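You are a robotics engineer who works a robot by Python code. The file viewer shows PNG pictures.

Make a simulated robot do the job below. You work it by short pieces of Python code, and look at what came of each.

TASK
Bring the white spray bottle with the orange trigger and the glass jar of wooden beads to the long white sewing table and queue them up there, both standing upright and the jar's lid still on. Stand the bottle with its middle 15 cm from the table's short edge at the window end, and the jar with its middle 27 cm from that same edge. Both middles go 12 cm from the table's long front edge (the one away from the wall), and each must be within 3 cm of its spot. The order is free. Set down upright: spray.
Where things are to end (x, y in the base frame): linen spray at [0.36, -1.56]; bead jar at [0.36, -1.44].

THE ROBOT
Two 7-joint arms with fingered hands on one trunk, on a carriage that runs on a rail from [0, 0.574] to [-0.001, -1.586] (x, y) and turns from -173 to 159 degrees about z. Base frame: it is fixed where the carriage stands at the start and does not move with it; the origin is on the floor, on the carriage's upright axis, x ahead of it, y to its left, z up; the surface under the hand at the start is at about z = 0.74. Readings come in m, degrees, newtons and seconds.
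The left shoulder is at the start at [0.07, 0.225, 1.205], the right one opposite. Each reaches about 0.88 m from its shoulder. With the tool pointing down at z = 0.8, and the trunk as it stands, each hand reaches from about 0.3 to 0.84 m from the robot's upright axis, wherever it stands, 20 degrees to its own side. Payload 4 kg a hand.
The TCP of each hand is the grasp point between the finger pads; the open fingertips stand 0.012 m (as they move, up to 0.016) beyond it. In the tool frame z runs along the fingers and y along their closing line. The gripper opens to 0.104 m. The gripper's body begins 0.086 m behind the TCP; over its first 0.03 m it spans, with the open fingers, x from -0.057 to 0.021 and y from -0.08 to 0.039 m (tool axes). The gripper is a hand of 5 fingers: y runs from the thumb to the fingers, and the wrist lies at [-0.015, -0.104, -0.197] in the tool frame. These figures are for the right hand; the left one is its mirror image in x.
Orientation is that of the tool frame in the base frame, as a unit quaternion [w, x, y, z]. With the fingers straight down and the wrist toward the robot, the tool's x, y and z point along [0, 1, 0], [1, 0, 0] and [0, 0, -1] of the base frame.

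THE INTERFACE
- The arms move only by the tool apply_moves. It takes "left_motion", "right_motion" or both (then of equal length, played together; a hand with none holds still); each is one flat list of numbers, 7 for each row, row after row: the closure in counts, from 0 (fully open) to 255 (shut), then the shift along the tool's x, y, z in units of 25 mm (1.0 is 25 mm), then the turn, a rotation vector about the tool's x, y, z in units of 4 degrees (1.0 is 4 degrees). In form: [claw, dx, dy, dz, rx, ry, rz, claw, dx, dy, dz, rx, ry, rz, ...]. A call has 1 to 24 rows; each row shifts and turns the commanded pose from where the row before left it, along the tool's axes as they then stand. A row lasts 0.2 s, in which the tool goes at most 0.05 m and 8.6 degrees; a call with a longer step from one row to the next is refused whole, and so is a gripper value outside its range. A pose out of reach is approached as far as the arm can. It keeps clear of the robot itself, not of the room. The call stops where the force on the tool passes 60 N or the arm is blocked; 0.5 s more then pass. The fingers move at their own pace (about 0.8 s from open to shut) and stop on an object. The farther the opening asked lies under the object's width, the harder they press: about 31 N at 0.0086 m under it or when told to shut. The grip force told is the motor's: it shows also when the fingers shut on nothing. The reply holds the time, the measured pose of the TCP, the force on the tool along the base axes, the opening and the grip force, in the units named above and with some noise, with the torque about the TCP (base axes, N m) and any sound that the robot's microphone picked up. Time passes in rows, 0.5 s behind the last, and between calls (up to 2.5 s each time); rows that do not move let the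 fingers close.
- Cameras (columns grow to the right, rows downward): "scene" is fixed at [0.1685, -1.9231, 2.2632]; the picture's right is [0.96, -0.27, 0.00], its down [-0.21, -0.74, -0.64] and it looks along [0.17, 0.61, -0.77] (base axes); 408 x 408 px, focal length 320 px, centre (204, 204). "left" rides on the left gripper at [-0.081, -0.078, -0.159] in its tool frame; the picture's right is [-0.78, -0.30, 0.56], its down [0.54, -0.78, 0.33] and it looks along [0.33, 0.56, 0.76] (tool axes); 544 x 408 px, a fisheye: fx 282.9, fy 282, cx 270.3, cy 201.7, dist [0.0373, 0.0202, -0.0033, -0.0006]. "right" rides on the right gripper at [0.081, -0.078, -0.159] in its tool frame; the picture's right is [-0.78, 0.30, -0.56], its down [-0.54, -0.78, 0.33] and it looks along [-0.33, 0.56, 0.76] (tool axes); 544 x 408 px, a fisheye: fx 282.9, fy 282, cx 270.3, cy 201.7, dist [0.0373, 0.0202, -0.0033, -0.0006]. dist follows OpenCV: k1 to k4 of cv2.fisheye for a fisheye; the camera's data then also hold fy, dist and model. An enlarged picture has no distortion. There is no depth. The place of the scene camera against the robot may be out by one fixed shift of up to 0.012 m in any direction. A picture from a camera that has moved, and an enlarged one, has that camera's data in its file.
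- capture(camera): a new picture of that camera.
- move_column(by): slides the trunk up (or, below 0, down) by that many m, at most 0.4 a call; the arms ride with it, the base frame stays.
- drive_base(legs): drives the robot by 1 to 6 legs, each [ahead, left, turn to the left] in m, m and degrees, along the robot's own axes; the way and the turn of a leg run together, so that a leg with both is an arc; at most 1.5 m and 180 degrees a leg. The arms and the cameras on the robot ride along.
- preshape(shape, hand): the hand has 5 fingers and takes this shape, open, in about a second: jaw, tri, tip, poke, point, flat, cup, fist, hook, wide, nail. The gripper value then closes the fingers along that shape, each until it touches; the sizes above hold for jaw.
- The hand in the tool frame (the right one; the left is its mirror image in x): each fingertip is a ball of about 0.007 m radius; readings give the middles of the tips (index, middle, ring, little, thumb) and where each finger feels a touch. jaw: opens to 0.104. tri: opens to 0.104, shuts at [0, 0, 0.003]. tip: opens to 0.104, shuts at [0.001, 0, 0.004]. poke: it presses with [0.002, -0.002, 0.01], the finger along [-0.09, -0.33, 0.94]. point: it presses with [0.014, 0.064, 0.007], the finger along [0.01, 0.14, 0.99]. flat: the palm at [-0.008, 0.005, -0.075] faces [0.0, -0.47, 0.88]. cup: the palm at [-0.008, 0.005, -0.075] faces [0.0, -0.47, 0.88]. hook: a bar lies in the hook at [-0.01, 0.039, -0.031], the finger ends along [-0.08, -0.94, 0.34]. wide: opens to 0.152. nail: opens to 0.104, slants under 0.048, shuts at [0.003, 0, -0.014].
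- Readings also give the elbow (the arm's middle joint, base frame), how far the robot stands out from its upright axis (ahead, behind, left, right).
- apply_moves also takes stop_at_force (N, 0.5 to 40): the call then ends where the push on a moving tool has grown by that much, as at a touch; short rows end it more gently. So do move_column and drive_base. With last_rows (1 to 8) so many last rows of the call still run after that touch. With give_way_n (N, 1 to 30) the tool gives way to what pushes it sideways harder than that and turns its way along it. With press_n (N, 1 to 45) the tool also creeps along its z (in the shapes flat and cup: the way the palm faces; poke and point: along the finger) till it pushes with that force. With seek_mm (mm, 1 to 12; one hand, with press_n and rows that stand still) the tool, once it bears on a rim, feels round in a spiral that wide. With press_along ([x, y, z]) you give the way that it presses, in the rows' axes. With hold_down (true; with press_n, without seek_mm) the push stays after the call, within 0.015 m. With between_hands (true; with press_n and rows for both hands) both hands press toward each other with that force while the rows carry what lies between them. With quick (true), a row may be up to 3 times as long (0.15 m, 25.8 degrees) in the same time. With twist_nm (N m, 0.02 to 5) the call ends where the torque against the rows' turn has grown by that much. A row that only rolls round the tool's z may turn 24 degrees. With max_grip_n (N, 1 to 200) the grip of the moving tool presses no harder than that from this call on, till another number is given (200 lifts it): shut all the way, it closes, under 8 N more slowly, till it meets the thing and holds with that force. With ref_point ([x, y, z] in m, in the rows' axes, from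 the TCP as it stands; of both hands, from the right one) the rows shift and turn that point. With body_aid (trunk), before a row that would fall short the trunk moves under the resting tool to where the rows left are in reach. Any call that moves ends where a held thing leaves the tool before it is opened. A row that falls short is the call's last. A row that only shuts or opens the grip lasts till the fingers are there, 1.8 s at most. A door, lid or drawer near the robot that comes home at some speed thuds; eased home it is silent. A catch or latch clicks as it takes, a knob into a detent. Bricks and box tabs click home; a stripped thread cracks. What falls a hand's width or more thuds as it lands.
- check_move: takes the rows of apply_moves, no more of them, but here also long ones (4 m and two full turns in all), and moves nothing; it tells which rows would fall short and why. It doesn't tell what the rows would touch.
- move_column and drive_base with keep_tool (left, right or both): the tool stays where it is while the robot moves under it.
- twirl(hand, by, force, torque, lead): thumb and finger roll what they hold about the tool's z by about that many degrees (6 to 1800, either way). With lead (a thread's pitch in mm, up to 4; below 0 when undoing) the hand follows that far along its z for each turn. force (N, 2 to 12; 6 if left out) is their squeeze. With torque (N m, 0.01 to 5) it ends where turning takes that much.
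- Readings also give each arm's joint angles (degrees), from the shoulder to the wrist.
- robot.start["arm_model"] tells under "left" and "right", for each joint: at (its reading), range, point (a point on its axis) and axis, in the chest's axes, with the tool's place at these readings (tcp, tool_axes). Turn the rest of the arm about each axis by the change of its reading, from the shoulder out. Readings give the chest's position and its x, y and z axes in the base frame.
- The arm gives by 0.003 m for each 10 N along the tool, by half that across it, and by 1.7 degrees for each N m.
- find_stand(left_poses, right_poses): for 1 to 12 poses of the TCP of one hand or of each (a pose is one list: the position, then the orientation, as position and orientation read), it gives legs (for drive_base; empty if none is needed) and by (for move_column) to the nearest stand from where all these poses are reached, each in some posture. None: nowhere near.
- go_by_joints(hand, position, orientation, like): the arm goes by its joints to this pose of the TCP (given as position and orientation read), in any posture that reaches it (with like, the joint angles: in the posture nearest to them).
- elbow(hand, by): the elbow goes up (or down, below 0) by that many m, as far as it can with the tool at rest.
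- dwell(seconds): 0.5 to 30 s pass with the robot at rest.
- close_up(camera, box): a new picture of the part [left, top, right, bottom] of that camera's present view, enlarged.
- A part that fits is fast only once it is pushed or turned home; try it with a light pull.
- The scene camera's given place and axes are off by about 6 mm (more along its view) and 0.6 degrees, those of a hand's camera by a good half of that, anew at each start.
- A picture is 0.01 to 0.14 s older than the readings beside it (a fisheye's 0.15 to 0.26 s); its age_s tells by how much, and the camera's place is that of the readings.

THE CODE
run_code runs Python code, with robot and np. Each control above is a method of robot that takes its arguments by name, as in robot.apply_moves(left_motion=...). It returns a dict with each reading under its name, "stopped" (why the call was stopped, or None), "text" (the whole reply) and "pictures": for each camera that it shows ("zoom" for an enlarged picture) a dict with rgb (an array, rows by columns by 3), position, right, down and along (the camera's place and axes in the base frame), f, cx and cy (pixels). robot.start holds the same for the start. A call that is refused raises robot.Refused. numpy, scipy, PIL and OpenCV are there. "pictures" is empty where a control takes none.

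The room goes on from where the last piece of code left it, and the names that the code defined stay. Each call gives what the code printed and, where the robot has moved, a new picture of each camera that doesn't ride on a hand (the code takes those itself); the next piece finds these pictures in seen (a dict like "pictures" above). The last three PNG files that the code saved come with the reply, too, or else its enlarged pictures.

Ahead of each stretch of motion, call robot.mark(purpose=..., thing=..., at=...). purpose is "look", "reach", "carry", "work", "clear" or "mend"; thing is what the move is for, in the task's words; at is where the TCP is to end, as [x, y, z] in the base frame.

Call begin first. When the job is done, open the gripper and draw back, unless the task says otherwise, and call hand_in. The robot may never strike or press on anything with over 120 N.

Request:
begin()

```text
The code runs in /workdir/runs/start0.
t: 0.0
left_position: [0.4087, 0.4726, 1.1173]
left_orientation: [0.001, 0.708, 0.706, 0.0]
left_ft_force: [0.3, 0.0, -0.4]
left_ft_torque: [0.0, -0.02, 0.0]
left_gripper_width: 0.1035
left_grip_force: 0.1
left_shape: jaw
left_fingertips: [[-0.0058, 0.058, 0.0022], [0.0115, 0.0596, 0.0037], [0.0275, 0.0603, -0.0002], [0.0436, 0.0563, -0.0195], [-0.0002, -0.0583, 0.0022]]
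left_joint angles: [-15.8, 73.1, 50.8, 119.2, 79.6, -92.1, 15.6]
left_elbow: [0.0584, 0.5552, 1.1197]
right_position: [0.6066, 0.012, 1.201]
right_orientation: [0.001, 0.707, 0.707, 0.0]
right_ft_force: [-0.5, 0.4, 0.5]
right_ft_torque: [0.0, 0.01, 0.03]
right_gripper_width: 0.1039
right_grip_force: 0.0
right_shape: jaw
right_fingertips: [[0.0062, 0.0581, 0.0029], [-0.0115, 0.0588, 0.0042], [-0.0283, 0.0591, -0.0001], [-0.0422, 0.0566, -0.0195], [-0.0002, -0.0588, 0.0019]]
right_joint angles: [111.0, 14.6, -85.6, 82.3, -105.3, 88.2, -112.6]
right_elbow: [0.381, -0.2923, 1.3267]
trunk travel left (down, up): [-0.7, 0.24]
robot x, y, heading: [0.0042, 0.0035, 0.0]
stands out: [0.683, 0.228, 0.794, 1.806]
chest position: [0.0008, 0.0009, 1.2046]
chest axes: [[1.0, 0.0, 0.0], [0.0, 1.0, 0.0], [0.0, 0.0, 1.0]]
at 0 s; pictures: scene
```

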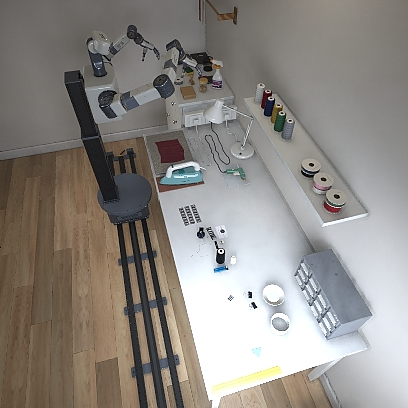

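```python
import json
print({k:(v if k not in('pictures','text','arm_model') else '...') for k,v in robot.start.items()})
print(robot.start['arm_model'])
s=robot.start['pictures']['scene']
print({k:v for k,v in s.items() if k!='rgb'})
from PIL import Image
def save(p,name,scale=1):
    im=Image.fromarray(np.asarray(p['rgb']).astype(np.uint8))
    if scale!=1: im=im.resize((int(im.width*scale),int(im.height*scale)),Image.LANCZOS)
    im.save(name)
z=robot.close_up(camera='scene',box=[160,35,240,115])
print(z['text']); z1=z['pictures']['zoom']; print({k:v for k,v in z1.items() if k!='rgb'}, z1['rgb'].shape)
save(z1,'z1.png',2)
l=robot.capture(camera='left')['pictures']; print(l.keys())
save(l['left'],'l.png',2)
r=robot.capture(camera='right')['pictures']
save(r['right'],'r.png',2)
print({k:v for k,v in l['left'].items() if k!='rgb'})
```

```text
{'stopped': None, 'text': '...', 't': 0.0, 'left_position': [0.4087, 0.4726, 1.1173], 'left_orientation': [0.001, 0.708, 0.706, 0.0], 'left_ft_force': [0.3, 0.0, -0.4], 'left_ft_torque': [0.0, -0.02, 0.0], 'left_gripper_width': 0.1035, 'left_grip_force': 0.1, 'left_shape': 'jaw', 'left_fingertips': [[-0.0058, 0.058, 0.0022], [0.0115, 0.0596, 0.0037], [0.0275, 0.0603, -0.0002], [0.0436, 0.0563, -0.0195], [-0.0002, -0.0583, 0.0022]], 'left_joint angles': [-15.8, 73.1, 50.8, 119.2, 79.6, -92.1, 15.6], 'left_elbow': [0.0584, 0.5552, 1.1197], 'right_position': [0.6066, 0.012, 1.201], 'right_orientation': [0.001, 0.707, 0.707, 0.0], 'right_ft_force': [-0.5, 0.4, 0.5], 'right_ft_torque': [0.0, 0.01, 0.03], 'right_gripper_width': 0.1039, 'right_grip_force': 0.0, 'right_shape': 'jaw', 'right_fingertips': [[0.0062, 0.0581, 0.0029], [-0.0115, 0.0588, 0.0042], [-0.0283, 0.0591, -0.0001], [-0.0422, 0.0566, -0.0195], [-0.0002, -0.0588, 0.0019]],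 'right_joint angles': [111.0, 14.6, -85.6, 82.3, -105.3, 88.2, -112.6], 'right_elbow': [0.381, -0.2923, 1.3267], 'trunk travel left (down, up)': [-0.7, 0.24], 'robot x, y, heading': [0.0042, 0.0035, 0.0], 'stands out': [0.683, 0.228, 0.794, 1.806], 'chest position': [0.0008, 0.0009, 1.2046], 'chest axes': [[1.0, 0.0, 0.0], [0.0, 1.0, 0.0], [0.0, 0.0, 1.0]], 'pictures': '...', 'arm_model': '...'}
{'left': {'at': [-15.85, 73.11, 50.8, 119.16, 79.61, -92.1, 15.62], 'range': [[-66.0, 170.0], [-23.0, 147.0], [-147.0, 147.0], [2.0, 144.0], [-164.0, 164.0], [-115.0, 115.0], [-172.0, 172.0]], 'point': [[0.07, 0.155, 0.0], [0.07, 0.225, 0.0], [0.0619, 0.3226, -0.0285], [0.0592, 0.5548, -0.0842], [0.1422, 0.5461, -0.0215], [0.3046, 0.4875, 0.1109], [0.3377, 0.4875, 0.067]], 'axis': [[0.0, -1.0, 0.0], [0.962, 0.0, -0.273], [0.0793, -0.9569, 0.2794], [0.5804, -0.1836, -0.7934], [-0.7464, 0.2696, -0.6084], [-0.2156, -0.9629, -0.1621], [-0.6019, 0.0003, 0.7986]], 'slides': [False, False, False, False, False, False, False], 'tcp': [0.409, 0.4724, -0.0863], 'tool_axes': [[0.0005, 1.0, 0.0], [1.0, -0.0005, 0.0001], [0.0001, 0.0, -1.0]]}, 'right': {'at': [111.0, 14.57, -85.63, 82.33, -105.31, 88.17, -112.6], 'range': [[-66.0, 170.0], [-23.0, 147.0], [-147.0, 147.0], [2.0, 144.0], [-164.0, 164.0], [-115.0, 115.0], [-172.0, 172.0]], 'point': [[0.07, -0.155, 0.0], [0.07, -0.225, 0.0], [0.1621, -0.2507, 0.0354], [0.3813, -0.2912, 0.1212], [0.432, -0.2043, 0.1487], [0.5028, -0.0035, 0.1935], [0.5359, -0.0034, 0.1495]], 'axis': [[0.0, -1.0, 0.0], [0.3584, 0.0, -0.9336], [0.9035, -0.2516, 0.3469], [-0.3753, -0.0737, 0.924], [0.3256, 0.9228, 0.2058], [-0.7379, 0.3841, -0.5549], [0.6013, 0.0007, -0.799]], 'slides': [False, False, False, False, False, False, False], 'tcp': [0.6071, 0.0117, -0.0038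], 'tool_axes': [[-0.0007, 1.0, 0.0004], [1.0, 0.0007, -0.0007], [-0.0007, 0.0004, -1.0]]}}
{'position': array([ 0.1685, -1.9231,  2.2632]), 'right': array([ 0.9635, -0.2676,  0.    ]), 'down': array([-0.206 , -0.7418, -0.6382]), 'along': array([ 0.1708,  0.615 , -0.7698]), 'f': 319.8, 'cx': 204.0, 'cy': 204.0, 'age_s': 0.079}
5.10 times; it has an f, cx and cy of its own
{'position': array([ 0.1685, -1.9231,  2.2632]), 'right': array([ 0.9635, -0.2676,  0.    ]), 'down': array([-0.206 , -0.7418, -0.6382]), 'along': array([ 0.1708,  0.615 , -0.7698]), 'f': 1630.7, 'cx': 224.4, 'cy': 861.9, 'age_s': 0.079} (408, 408, 3)
dict_keys(['left'])
{'position': array([0.3309, 0.393 , 1.2787]), 'right': array([-0.2956, -0.7769, -0.5559]), 'down': array([-0.7768,  0.5341, -0.3335]), 'along': array([ 0.5561,  0.3332, -0.7614]), 'f': 282.9, 'cx': 270.3, 'cy': 201.7, 'fy': 282.0, 'dist': array([ 0.0373,  0.0202, -0.0033, -0.0006]), 'model': 'fisheye', 'age_s': 0.229}
at 0 s; pictures: z1.png, l.png, r.png
```

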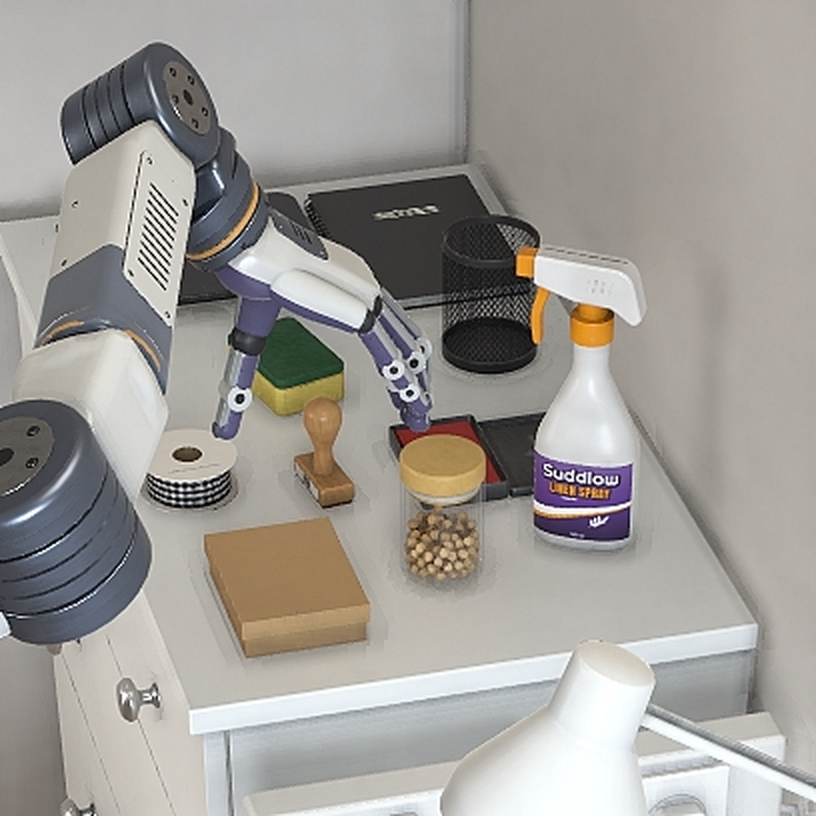

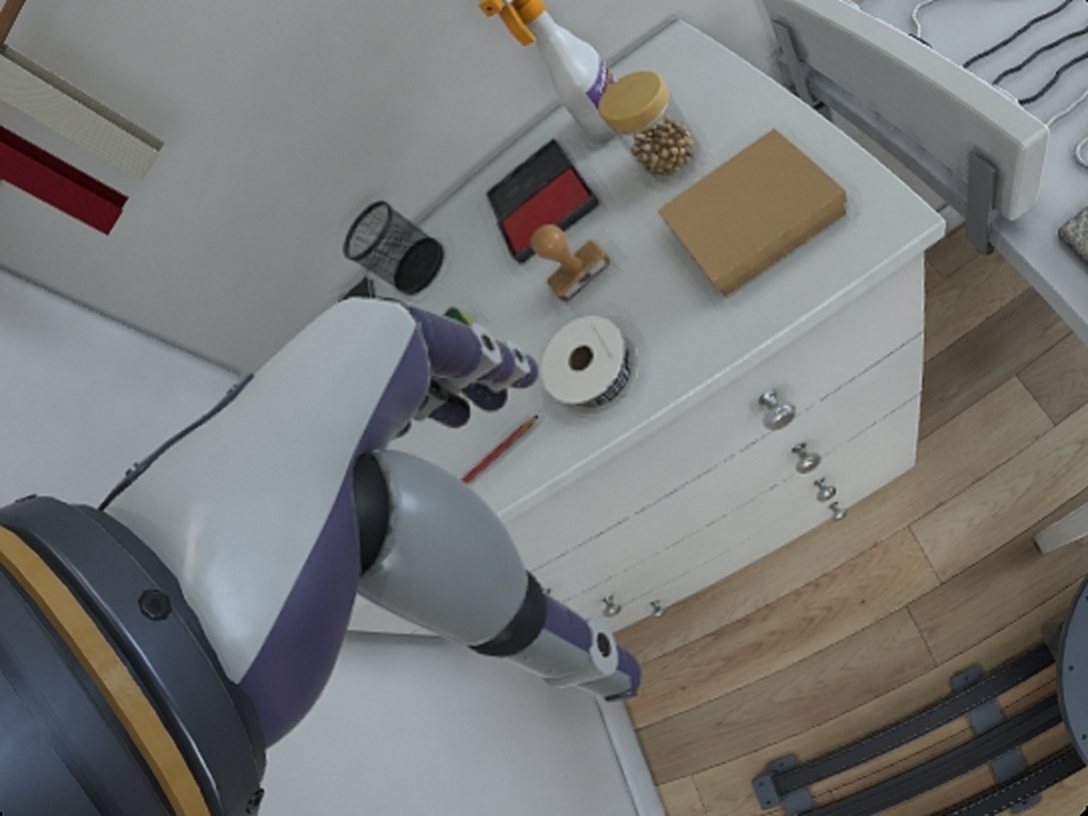

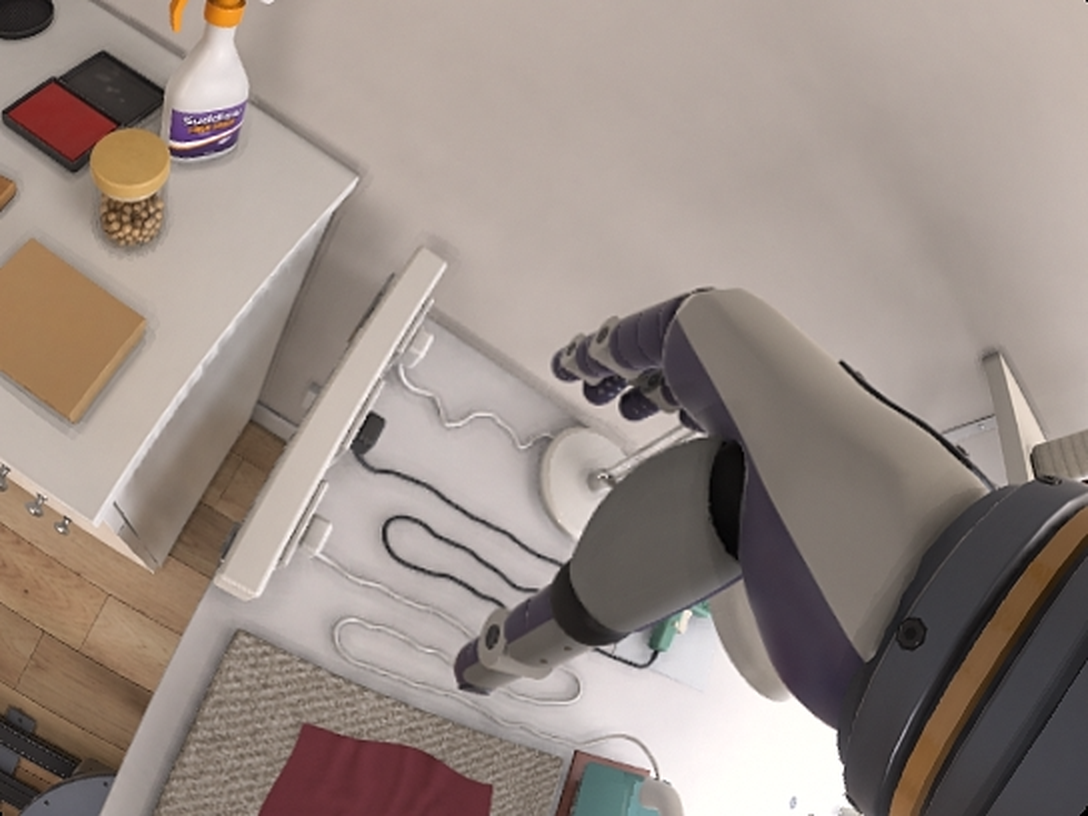

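```python
import cv2
def ray(p,u,v):
    f=p['f']; fy=p.get('fy',f)
    x=(u-p['cx'])/f; y=(v-p['cy'])/fy
    if p.get('model')=='fisheye':
        td=np.hypot(x,y); k=p['dist']; t=td
        for i in range(20):
            t=td/(1+k[0]*t**2+k[1]*t**4+k[2]*t**6+k[3]*t**8)
        d=np.array([np.sin(t)*x/td,np.sin(t)*y/td,np.cos(t)])
    else: d=np.array([x,y,1.])
    D=d[0]*np.array(p['right'])+d[1]*np.array(p['down'])+d[2]*np.array(p['along'])
    return np.array(p['position'],float),D/np.linalg.norm(D)
def proj(p,X):
    d=np.array(X,float)-np.array(p['position'])
    x,y,z=d@np.array(p['right']),d@np.array(p['down']),d@np.array(p['along'])
    f=p['f']; fy=p.get('fy',f)
    if p.get('model')=='fisheye':
        r=np.hypot(x,y); t=np.arctan2(r,z); k=p['dist']
        td=t*(1+k[0]*t**2+k[1]*t**4+k[2]*t**6+k[3]*t**8)
        return np.array([p['cx']+f*td*x/r,p['cy']+fy*td*y/r])
    return np.array([p['cx']+f*x/z,p['cy']+fy*y/z])
def onz(p,u,v,z):
    o,d=ray(p,u,v); return o+d*(z-o[2])/d[2]
def tri(*obs):
    A=np.zeros((3,3));b=np.zeros(3);R=[]
    for p,u,v in obs:
        o,d=ray(p,u,v); M=np.eye(3)-np.outer(d,d); A+=M;b+=M@o;R.append((o,M))
    X=np.linalg.solve(A,b)
    return X,[round(float(np.linalg.norm(M@(X-o))),4) for o,M in R]
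np.set_printoptions(precision=4,suppress=True)
L0=l['left'];R0=r['right'];S0=s
zl=robot.close_up(camera='left',box=[225,0,365,105])['pictures']['zoom']
zr=robot.close_up(camera='right',box=[20,0,190,135])['pictures']['zoom']
zs=robot.close_up(camera='scene',box=[190,50,235,95])['pictures']['zoom']
for p in (zl,zr,zs): print({k:v for k,v in p.items() if k!='rgb'},p['rgb'].shape)
save(zl,'zl.png',2);save(zr,'zr.png',2);save(zs,'zs.png',2)
```

```text
{'position': array([0.3309, 0.393 , 1.2787]), 'right': array([-0.2956, -0.7769, -0.5559]), 'down': array([-0.7768,  0.5341, -0.3335]), 'along': array([ 0.5561,  0.3332, -0.7614]), 'f': 908.0, 'cx': 172.2, 'cy': 830.6, 'age_s': 0.229} (544, 544, 3)
{'position': array([0.5284, 0.0933, 1.361 ]), 'right': array([ 0.2968, -0.7757,  0.5569]), 'down': array([-0.7767, -0.5354, -0.3318]), 'along': array([ 0.5555, -0.3341, -0.7615]), 'f': 483.6, 'cx': 686.8, 'cy': 609.1, 'age_s': 0.212} (544, 544, 3)
{'position': array([ 0.1685, -1.9231,  2.2632]), 'right': array([ 0.9635, -0.2676,  0.    ]), 'down': array([-0.206 , -0.7418, -0.6382]), 'along': array([ 0.1708,  0.615 , -0.7698]), 'f': 2899.1, 'cx': 126.9, 'cy': 1396.3, 'age_s': 0.079} (408, 408, 3)
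at 0 s; pictures: zl.png, zr.png, zs.png
```

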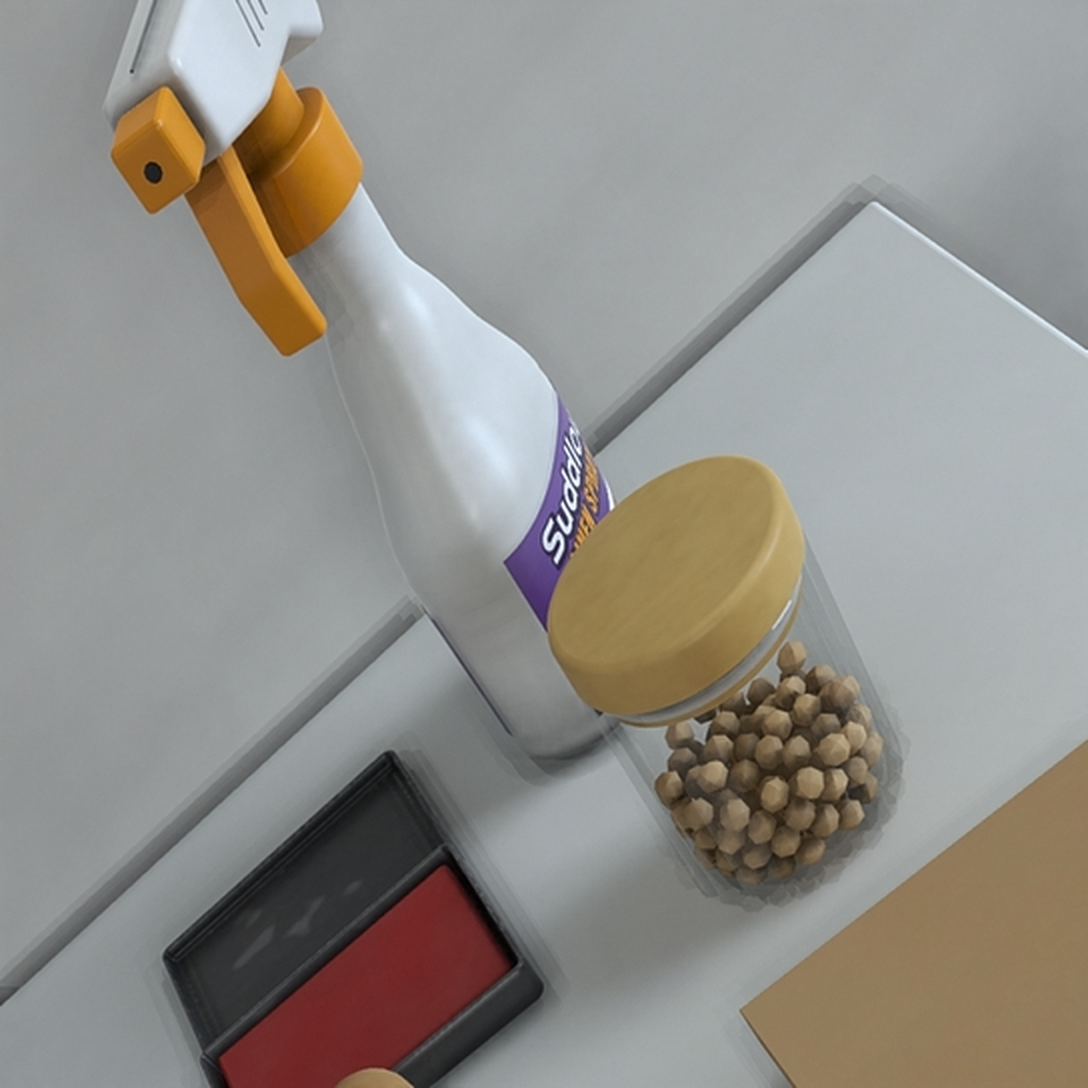

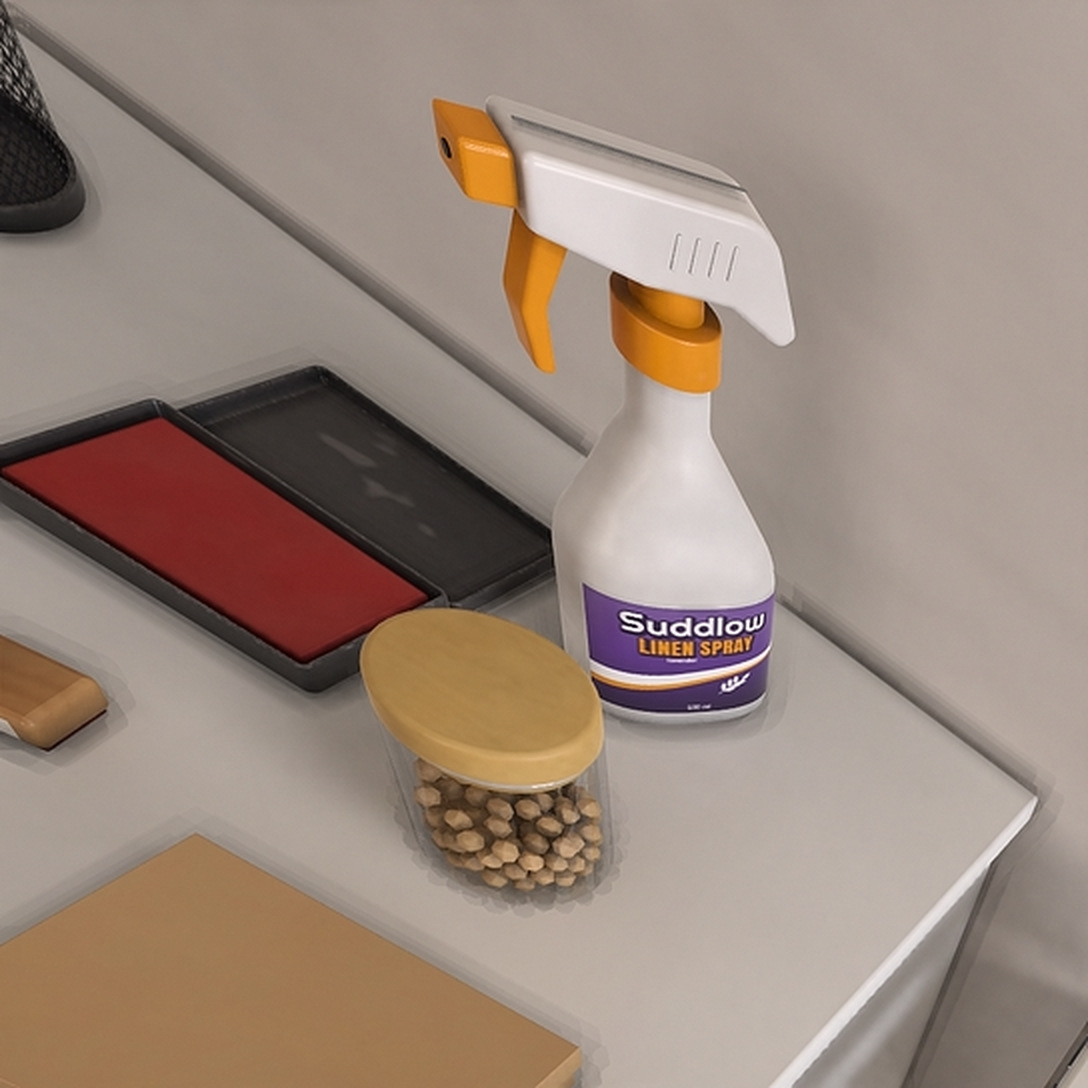

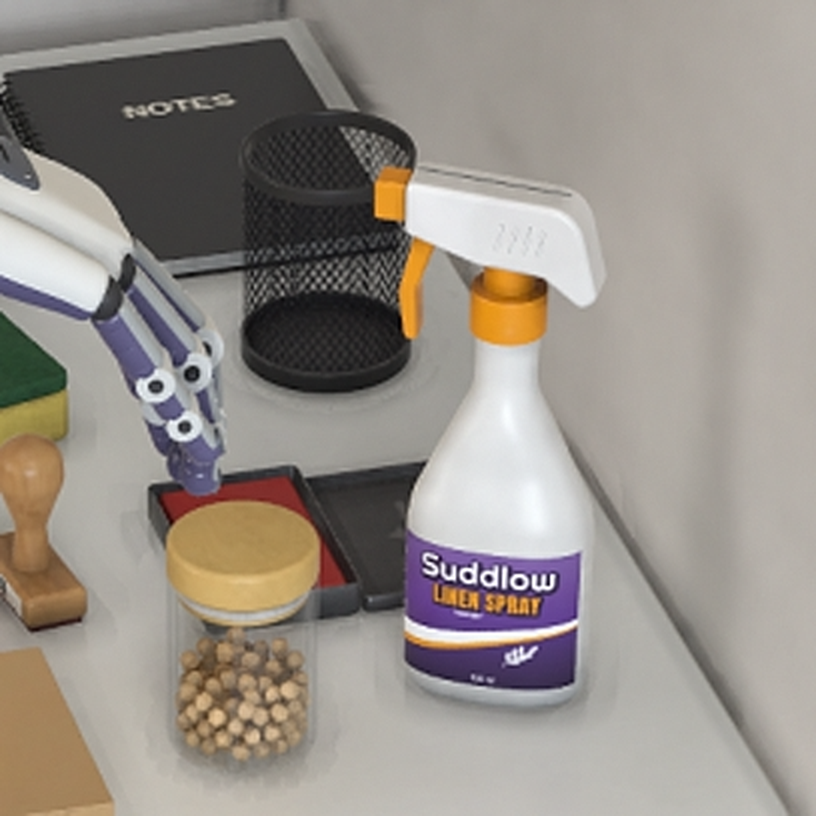

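```python
def T2(*obs): return tri(*[(p,u/2-0.25,v/2-0.25) for p,u,v in obs])
print('chest corner',T2((zl,873,203),(zr,1036,797),(z1,757,625)))
print('nozzle',T2((zl,153,172),(zr,446,150)))
print('lid top',T2((zl,665,560),(zr,480,683),(zs,243,541)))
print('lid top LR',T2((zl,665,560),(zr,480,683)))
print('trigger tip',T2((zl,306,345),(zr,545,371),(zs,412,338)))
print('tail',T2((zr,786,345),(zs,588,304)))
print('box corner',T2((zl,741,1011),(zr,197,833),(z1,329,519)))
print('pad corner',T2((zl,443,866),(zr,428,598)))
print('pad lid corner',T2((zl,165,955),(zr,320,367)))
print('collar top',T2((zl,275,135),(zr,665,305),(zs,509,287)))
print('chest front corner',T2((L0,943,217),(R0,96,522),(z1,190,711)))
zt=robot.close_up(camera='scene',box=[180,250,380,408])['pictures']['zoom']
save(zt,'zt.png',2)
zu=robot.close_up(camera='scene',box=[130,70,290,230])['pictures']['zoom']
save(zu,'zu.png',2)
save(S0,'s0.png',2.5)
```

```text
chest corner (array([1.0051, 0.1942, 0.8702]), [0.004, 0.0022, 0.0053])
nozzle (array([0.8543, 0.3827, 1.0941]), [0.0012, 0.0012])
lid top (array([0.7887, 0.3345, 0.9652]), [0.0045, 0.0055, 0.0052])
lid top LR (array([0.7801, 0.3338, 0.9754]), [0.0007, 0.0007])
trigger tip (array([0.877 , 0.374 , 1.0256]), [0.0062, 0.0026, 0.0066])
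tail (array([0.9429, 0.3323, 1.0487]), [0.0036, 0.0036])
box corner (array([0.709 , 0.3805, 0.8994]), [0.0034, 0.0044, 0.0038])
pad corner (array([0.8595, 0.4265, 0.8894]), [0.0018, 0.0018])
pad lid corner (array([0.9356, 0.5302, 0.8844]), [0.0015, 0.0015])
collar top (array([0.9118, 0.3528, 1.0545]), [0.0052, 0.0048, 0.0072])
chest front corner (array([0.5535, 0.1908, 0.872 ]), [0.0026, 0.0033, 0.0023])
at 0 s; pictures: zt.png, zu.png, s0.png
```

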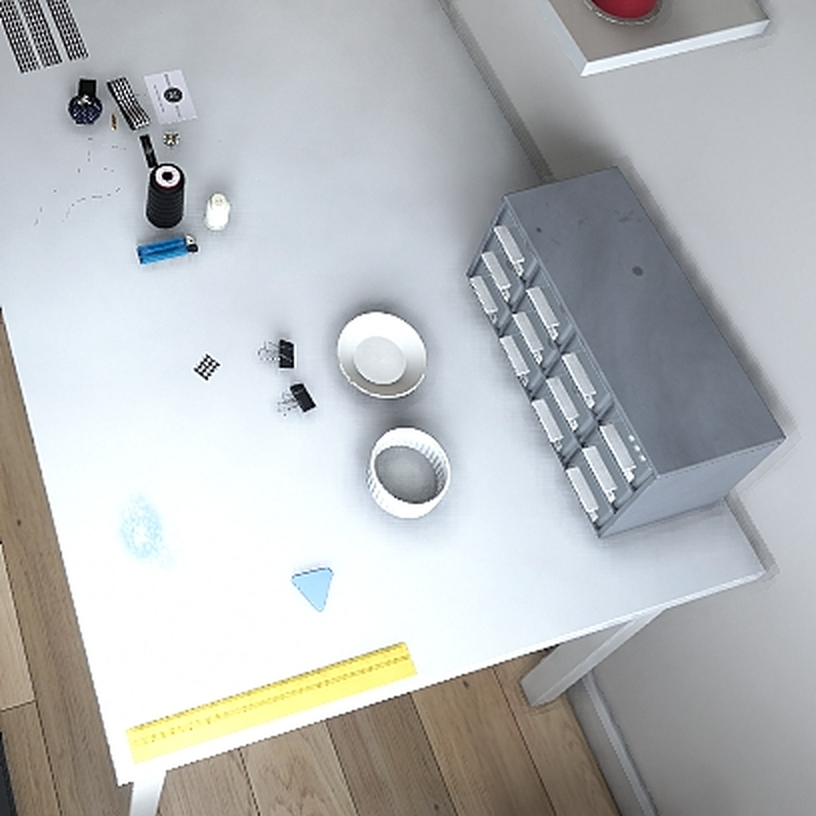

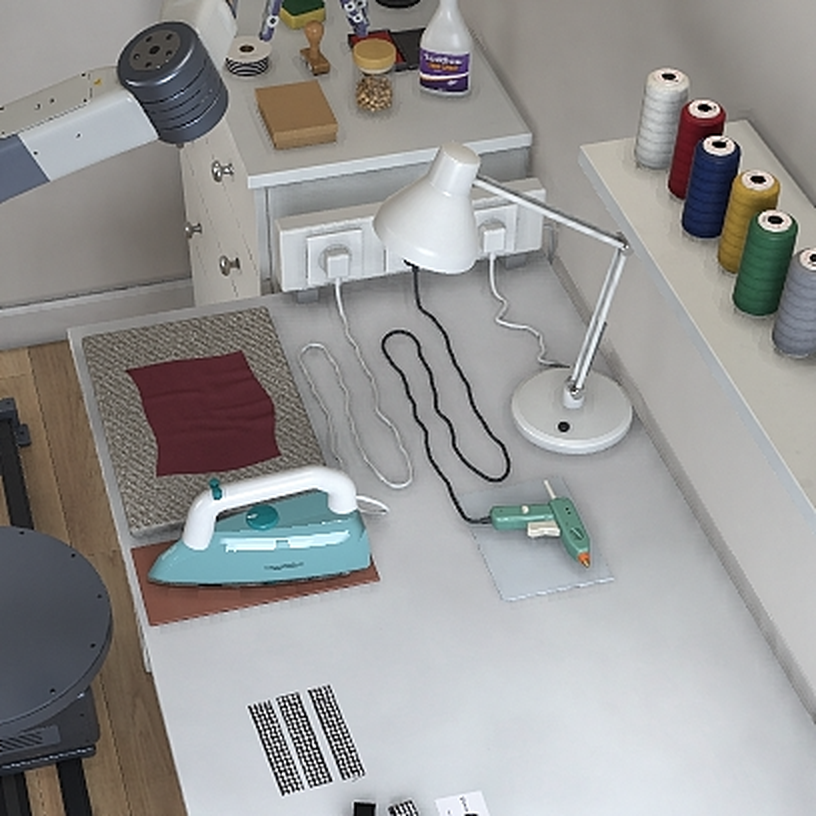

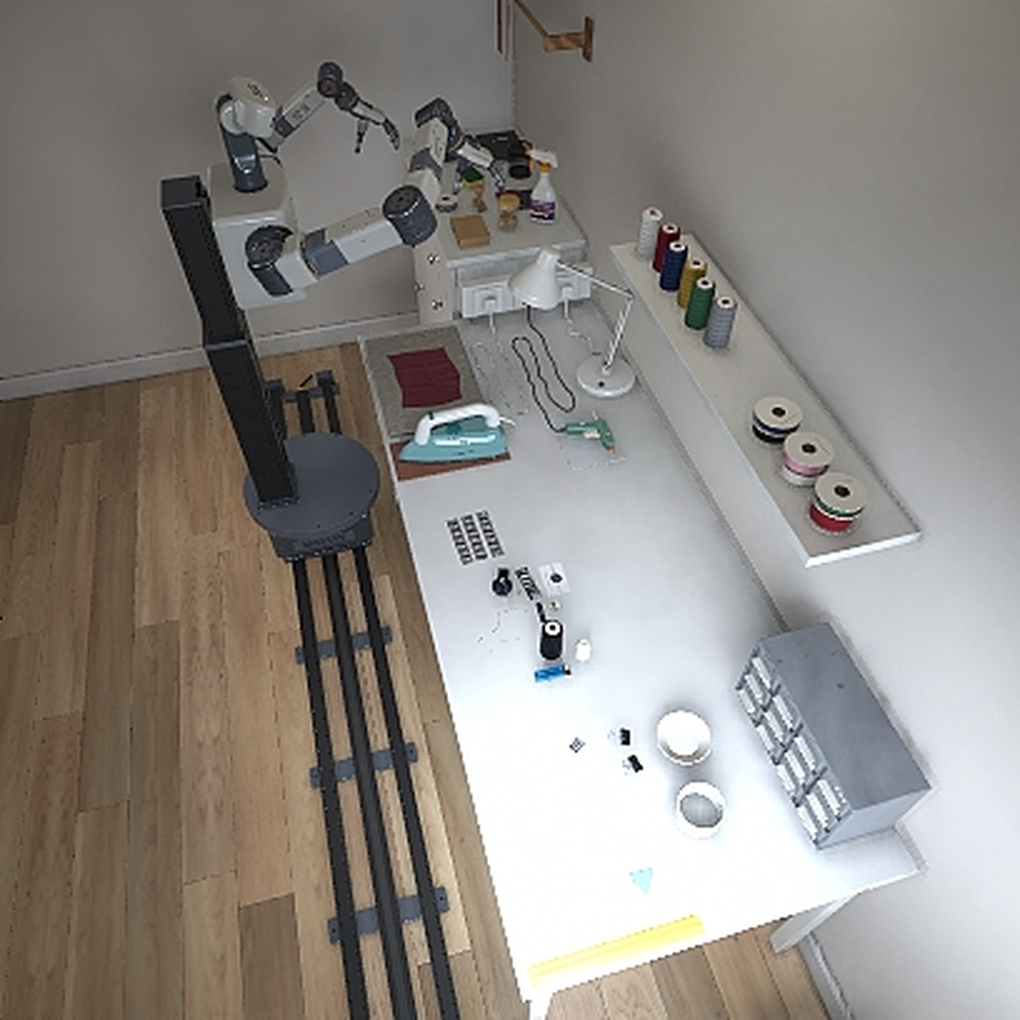

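```python
def Z2(p,u,v,z): return onz(p,u/2-0.25,v/2-0.25,z)
for n,(u,v) in dict(fc=(120,783),bc=(764,572),edge=(0,310),ruler1=(127,731),ruler2=(406,643),chalk=(313,588),dust=(142,530),ramekin=(408,490),clip=(297,398),sw=(207,367)).items():
    print(n,Z2(zt,u,v,0.74))
print('far corner',Z2(zu,69,329,0.74), 'lampbase',Z2(zu,572,410,0.76))
print('table far corner tri',T2((R0,213,583),(zu,69,329)))
print('mat corner',T2((R0,236,630),(zu,82,338)))
print('cloth corner',T2((R0,303,724),(zu,128,369)))
for X in ([0.36,-1.56,.74],[0.36,-1.44,.74]): print(proj(zt,X)*2)
zw=robot.close_up(camera='scene',box=[180,0,260,60])['pictures']['zoom']; save(zw,'zw.png',2)
zl2=robot.close_up(camera='left',box=[0,0,140,140])['pictures']['zoom']; save(zl2,'zl2.png',1.5)
zr2=robot.close_up(camera='right',box=[400,130,544,300])['pictures']['zoom']; save(zr2,'zr2.png',1.5)
```

```text
fc [ 0.2479 -1.7179  0.74  ]
bc [ 0.9888 -1.7154  0.74  ]
edge [ 0.2449 -1.1856  0.74  ]
ruler1 [ 0.2677 -1.6756  0.74  ]
ruler2 [ 0.5783 -1.6759  0.74  ]
chalk [ 0.5029 -1.5976  0.74  ]
dust [ 0.34   -1.4887  0.74  ]
ramekin [ 0.6469 -1.528   0.74  ]
clip [ 0.5634 -1.3921  0.74  ]
sw [ 0.4716 -1.3263  0.74  ]
far corner [0.2485 0.0738 0.74  ] lampbase [ 0.8946 -0.3175  0.76  ]
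table far corner tri (array([0.407 , 0.086 , 0.7409]), [0.1583, 0.1583])
mat corner (array([0.3992, 0.0494, 0.7364]), [0.1353, 0.1353])
cloth corner (array([ 0.3957, -0.0509,  0.7364]), [0.0798, 0.0798])
[177.7648 589.3465]
[145.9618 482.2931]
at 0 s; pictures: zw.png, zl2.png, zr2.png
```

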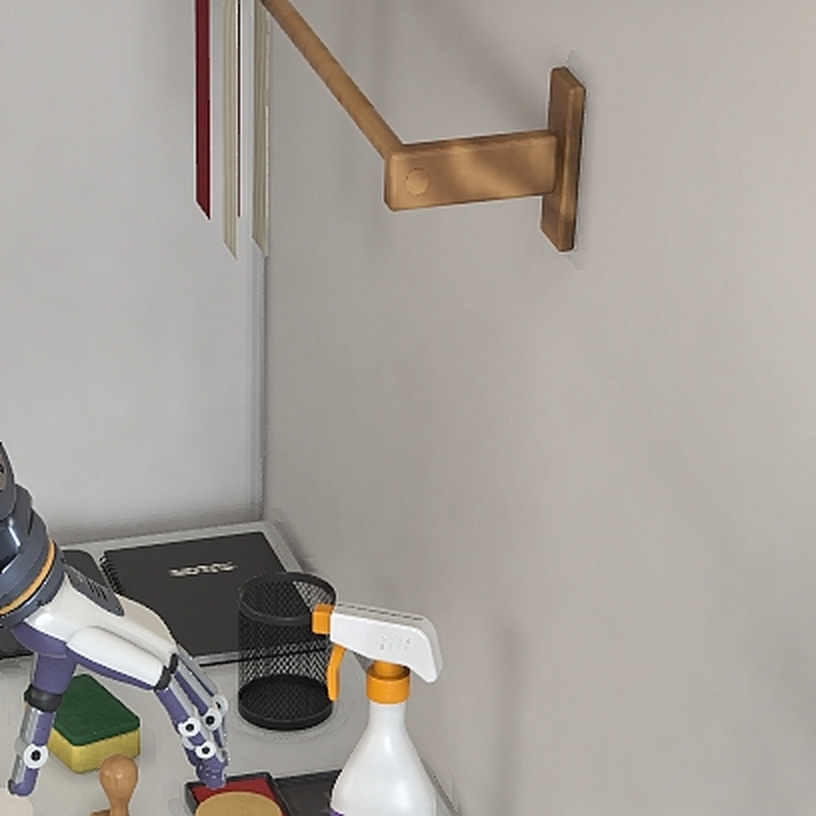

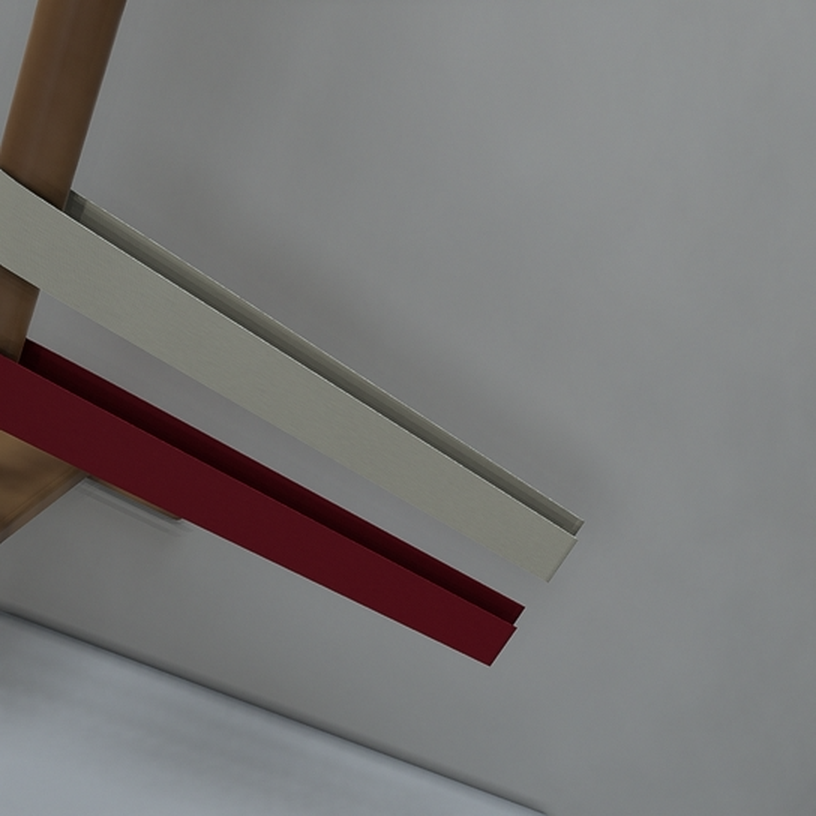

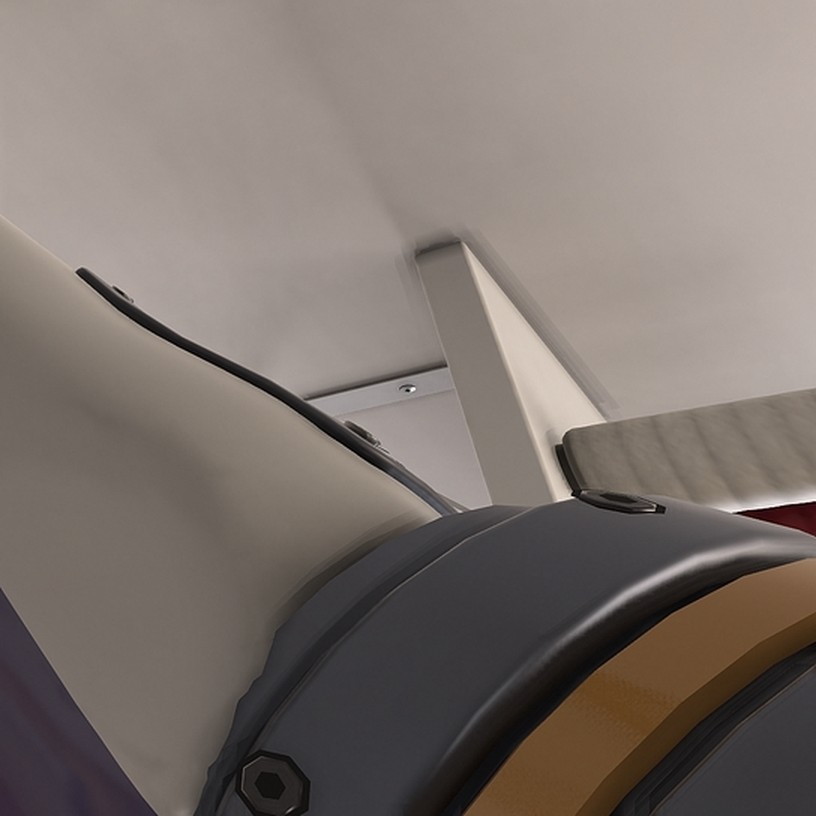

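```python
za=robot.close_up(camera='left',box=[230,60,480,200])['pictures']['zoom']; save(za,'za.png',2)
zb=robot.close_up(camera='right',box=[0,70,150,290])['pictures']['zoom']; save(zb,'zb.png',2)
zc=robot.close_up(camera='scene',box=[172,60,240,128])['pictures']['zoom']; save(zc,'zc.png',2.5)
for p in (za,zb,zc): print(p['f'],p['cx'],p['cy'],p['rgb'].shape)
for u,v in [(0,400),(350,338)]: print(onz(S0,u/2.5,v/2.5,0))
```

```text
484.6 74.9 432.2 (544, 544, 3)
477.1 719.1 332.1 (544, 544, 3)
1918.5 192.0 864.0 (408, 408, 3)
[-1.2103  1.023   0.    ]
[0.2483 1.0401 0.    ]
at 0 s; pictures: za.png, zb.png, zc.png
```

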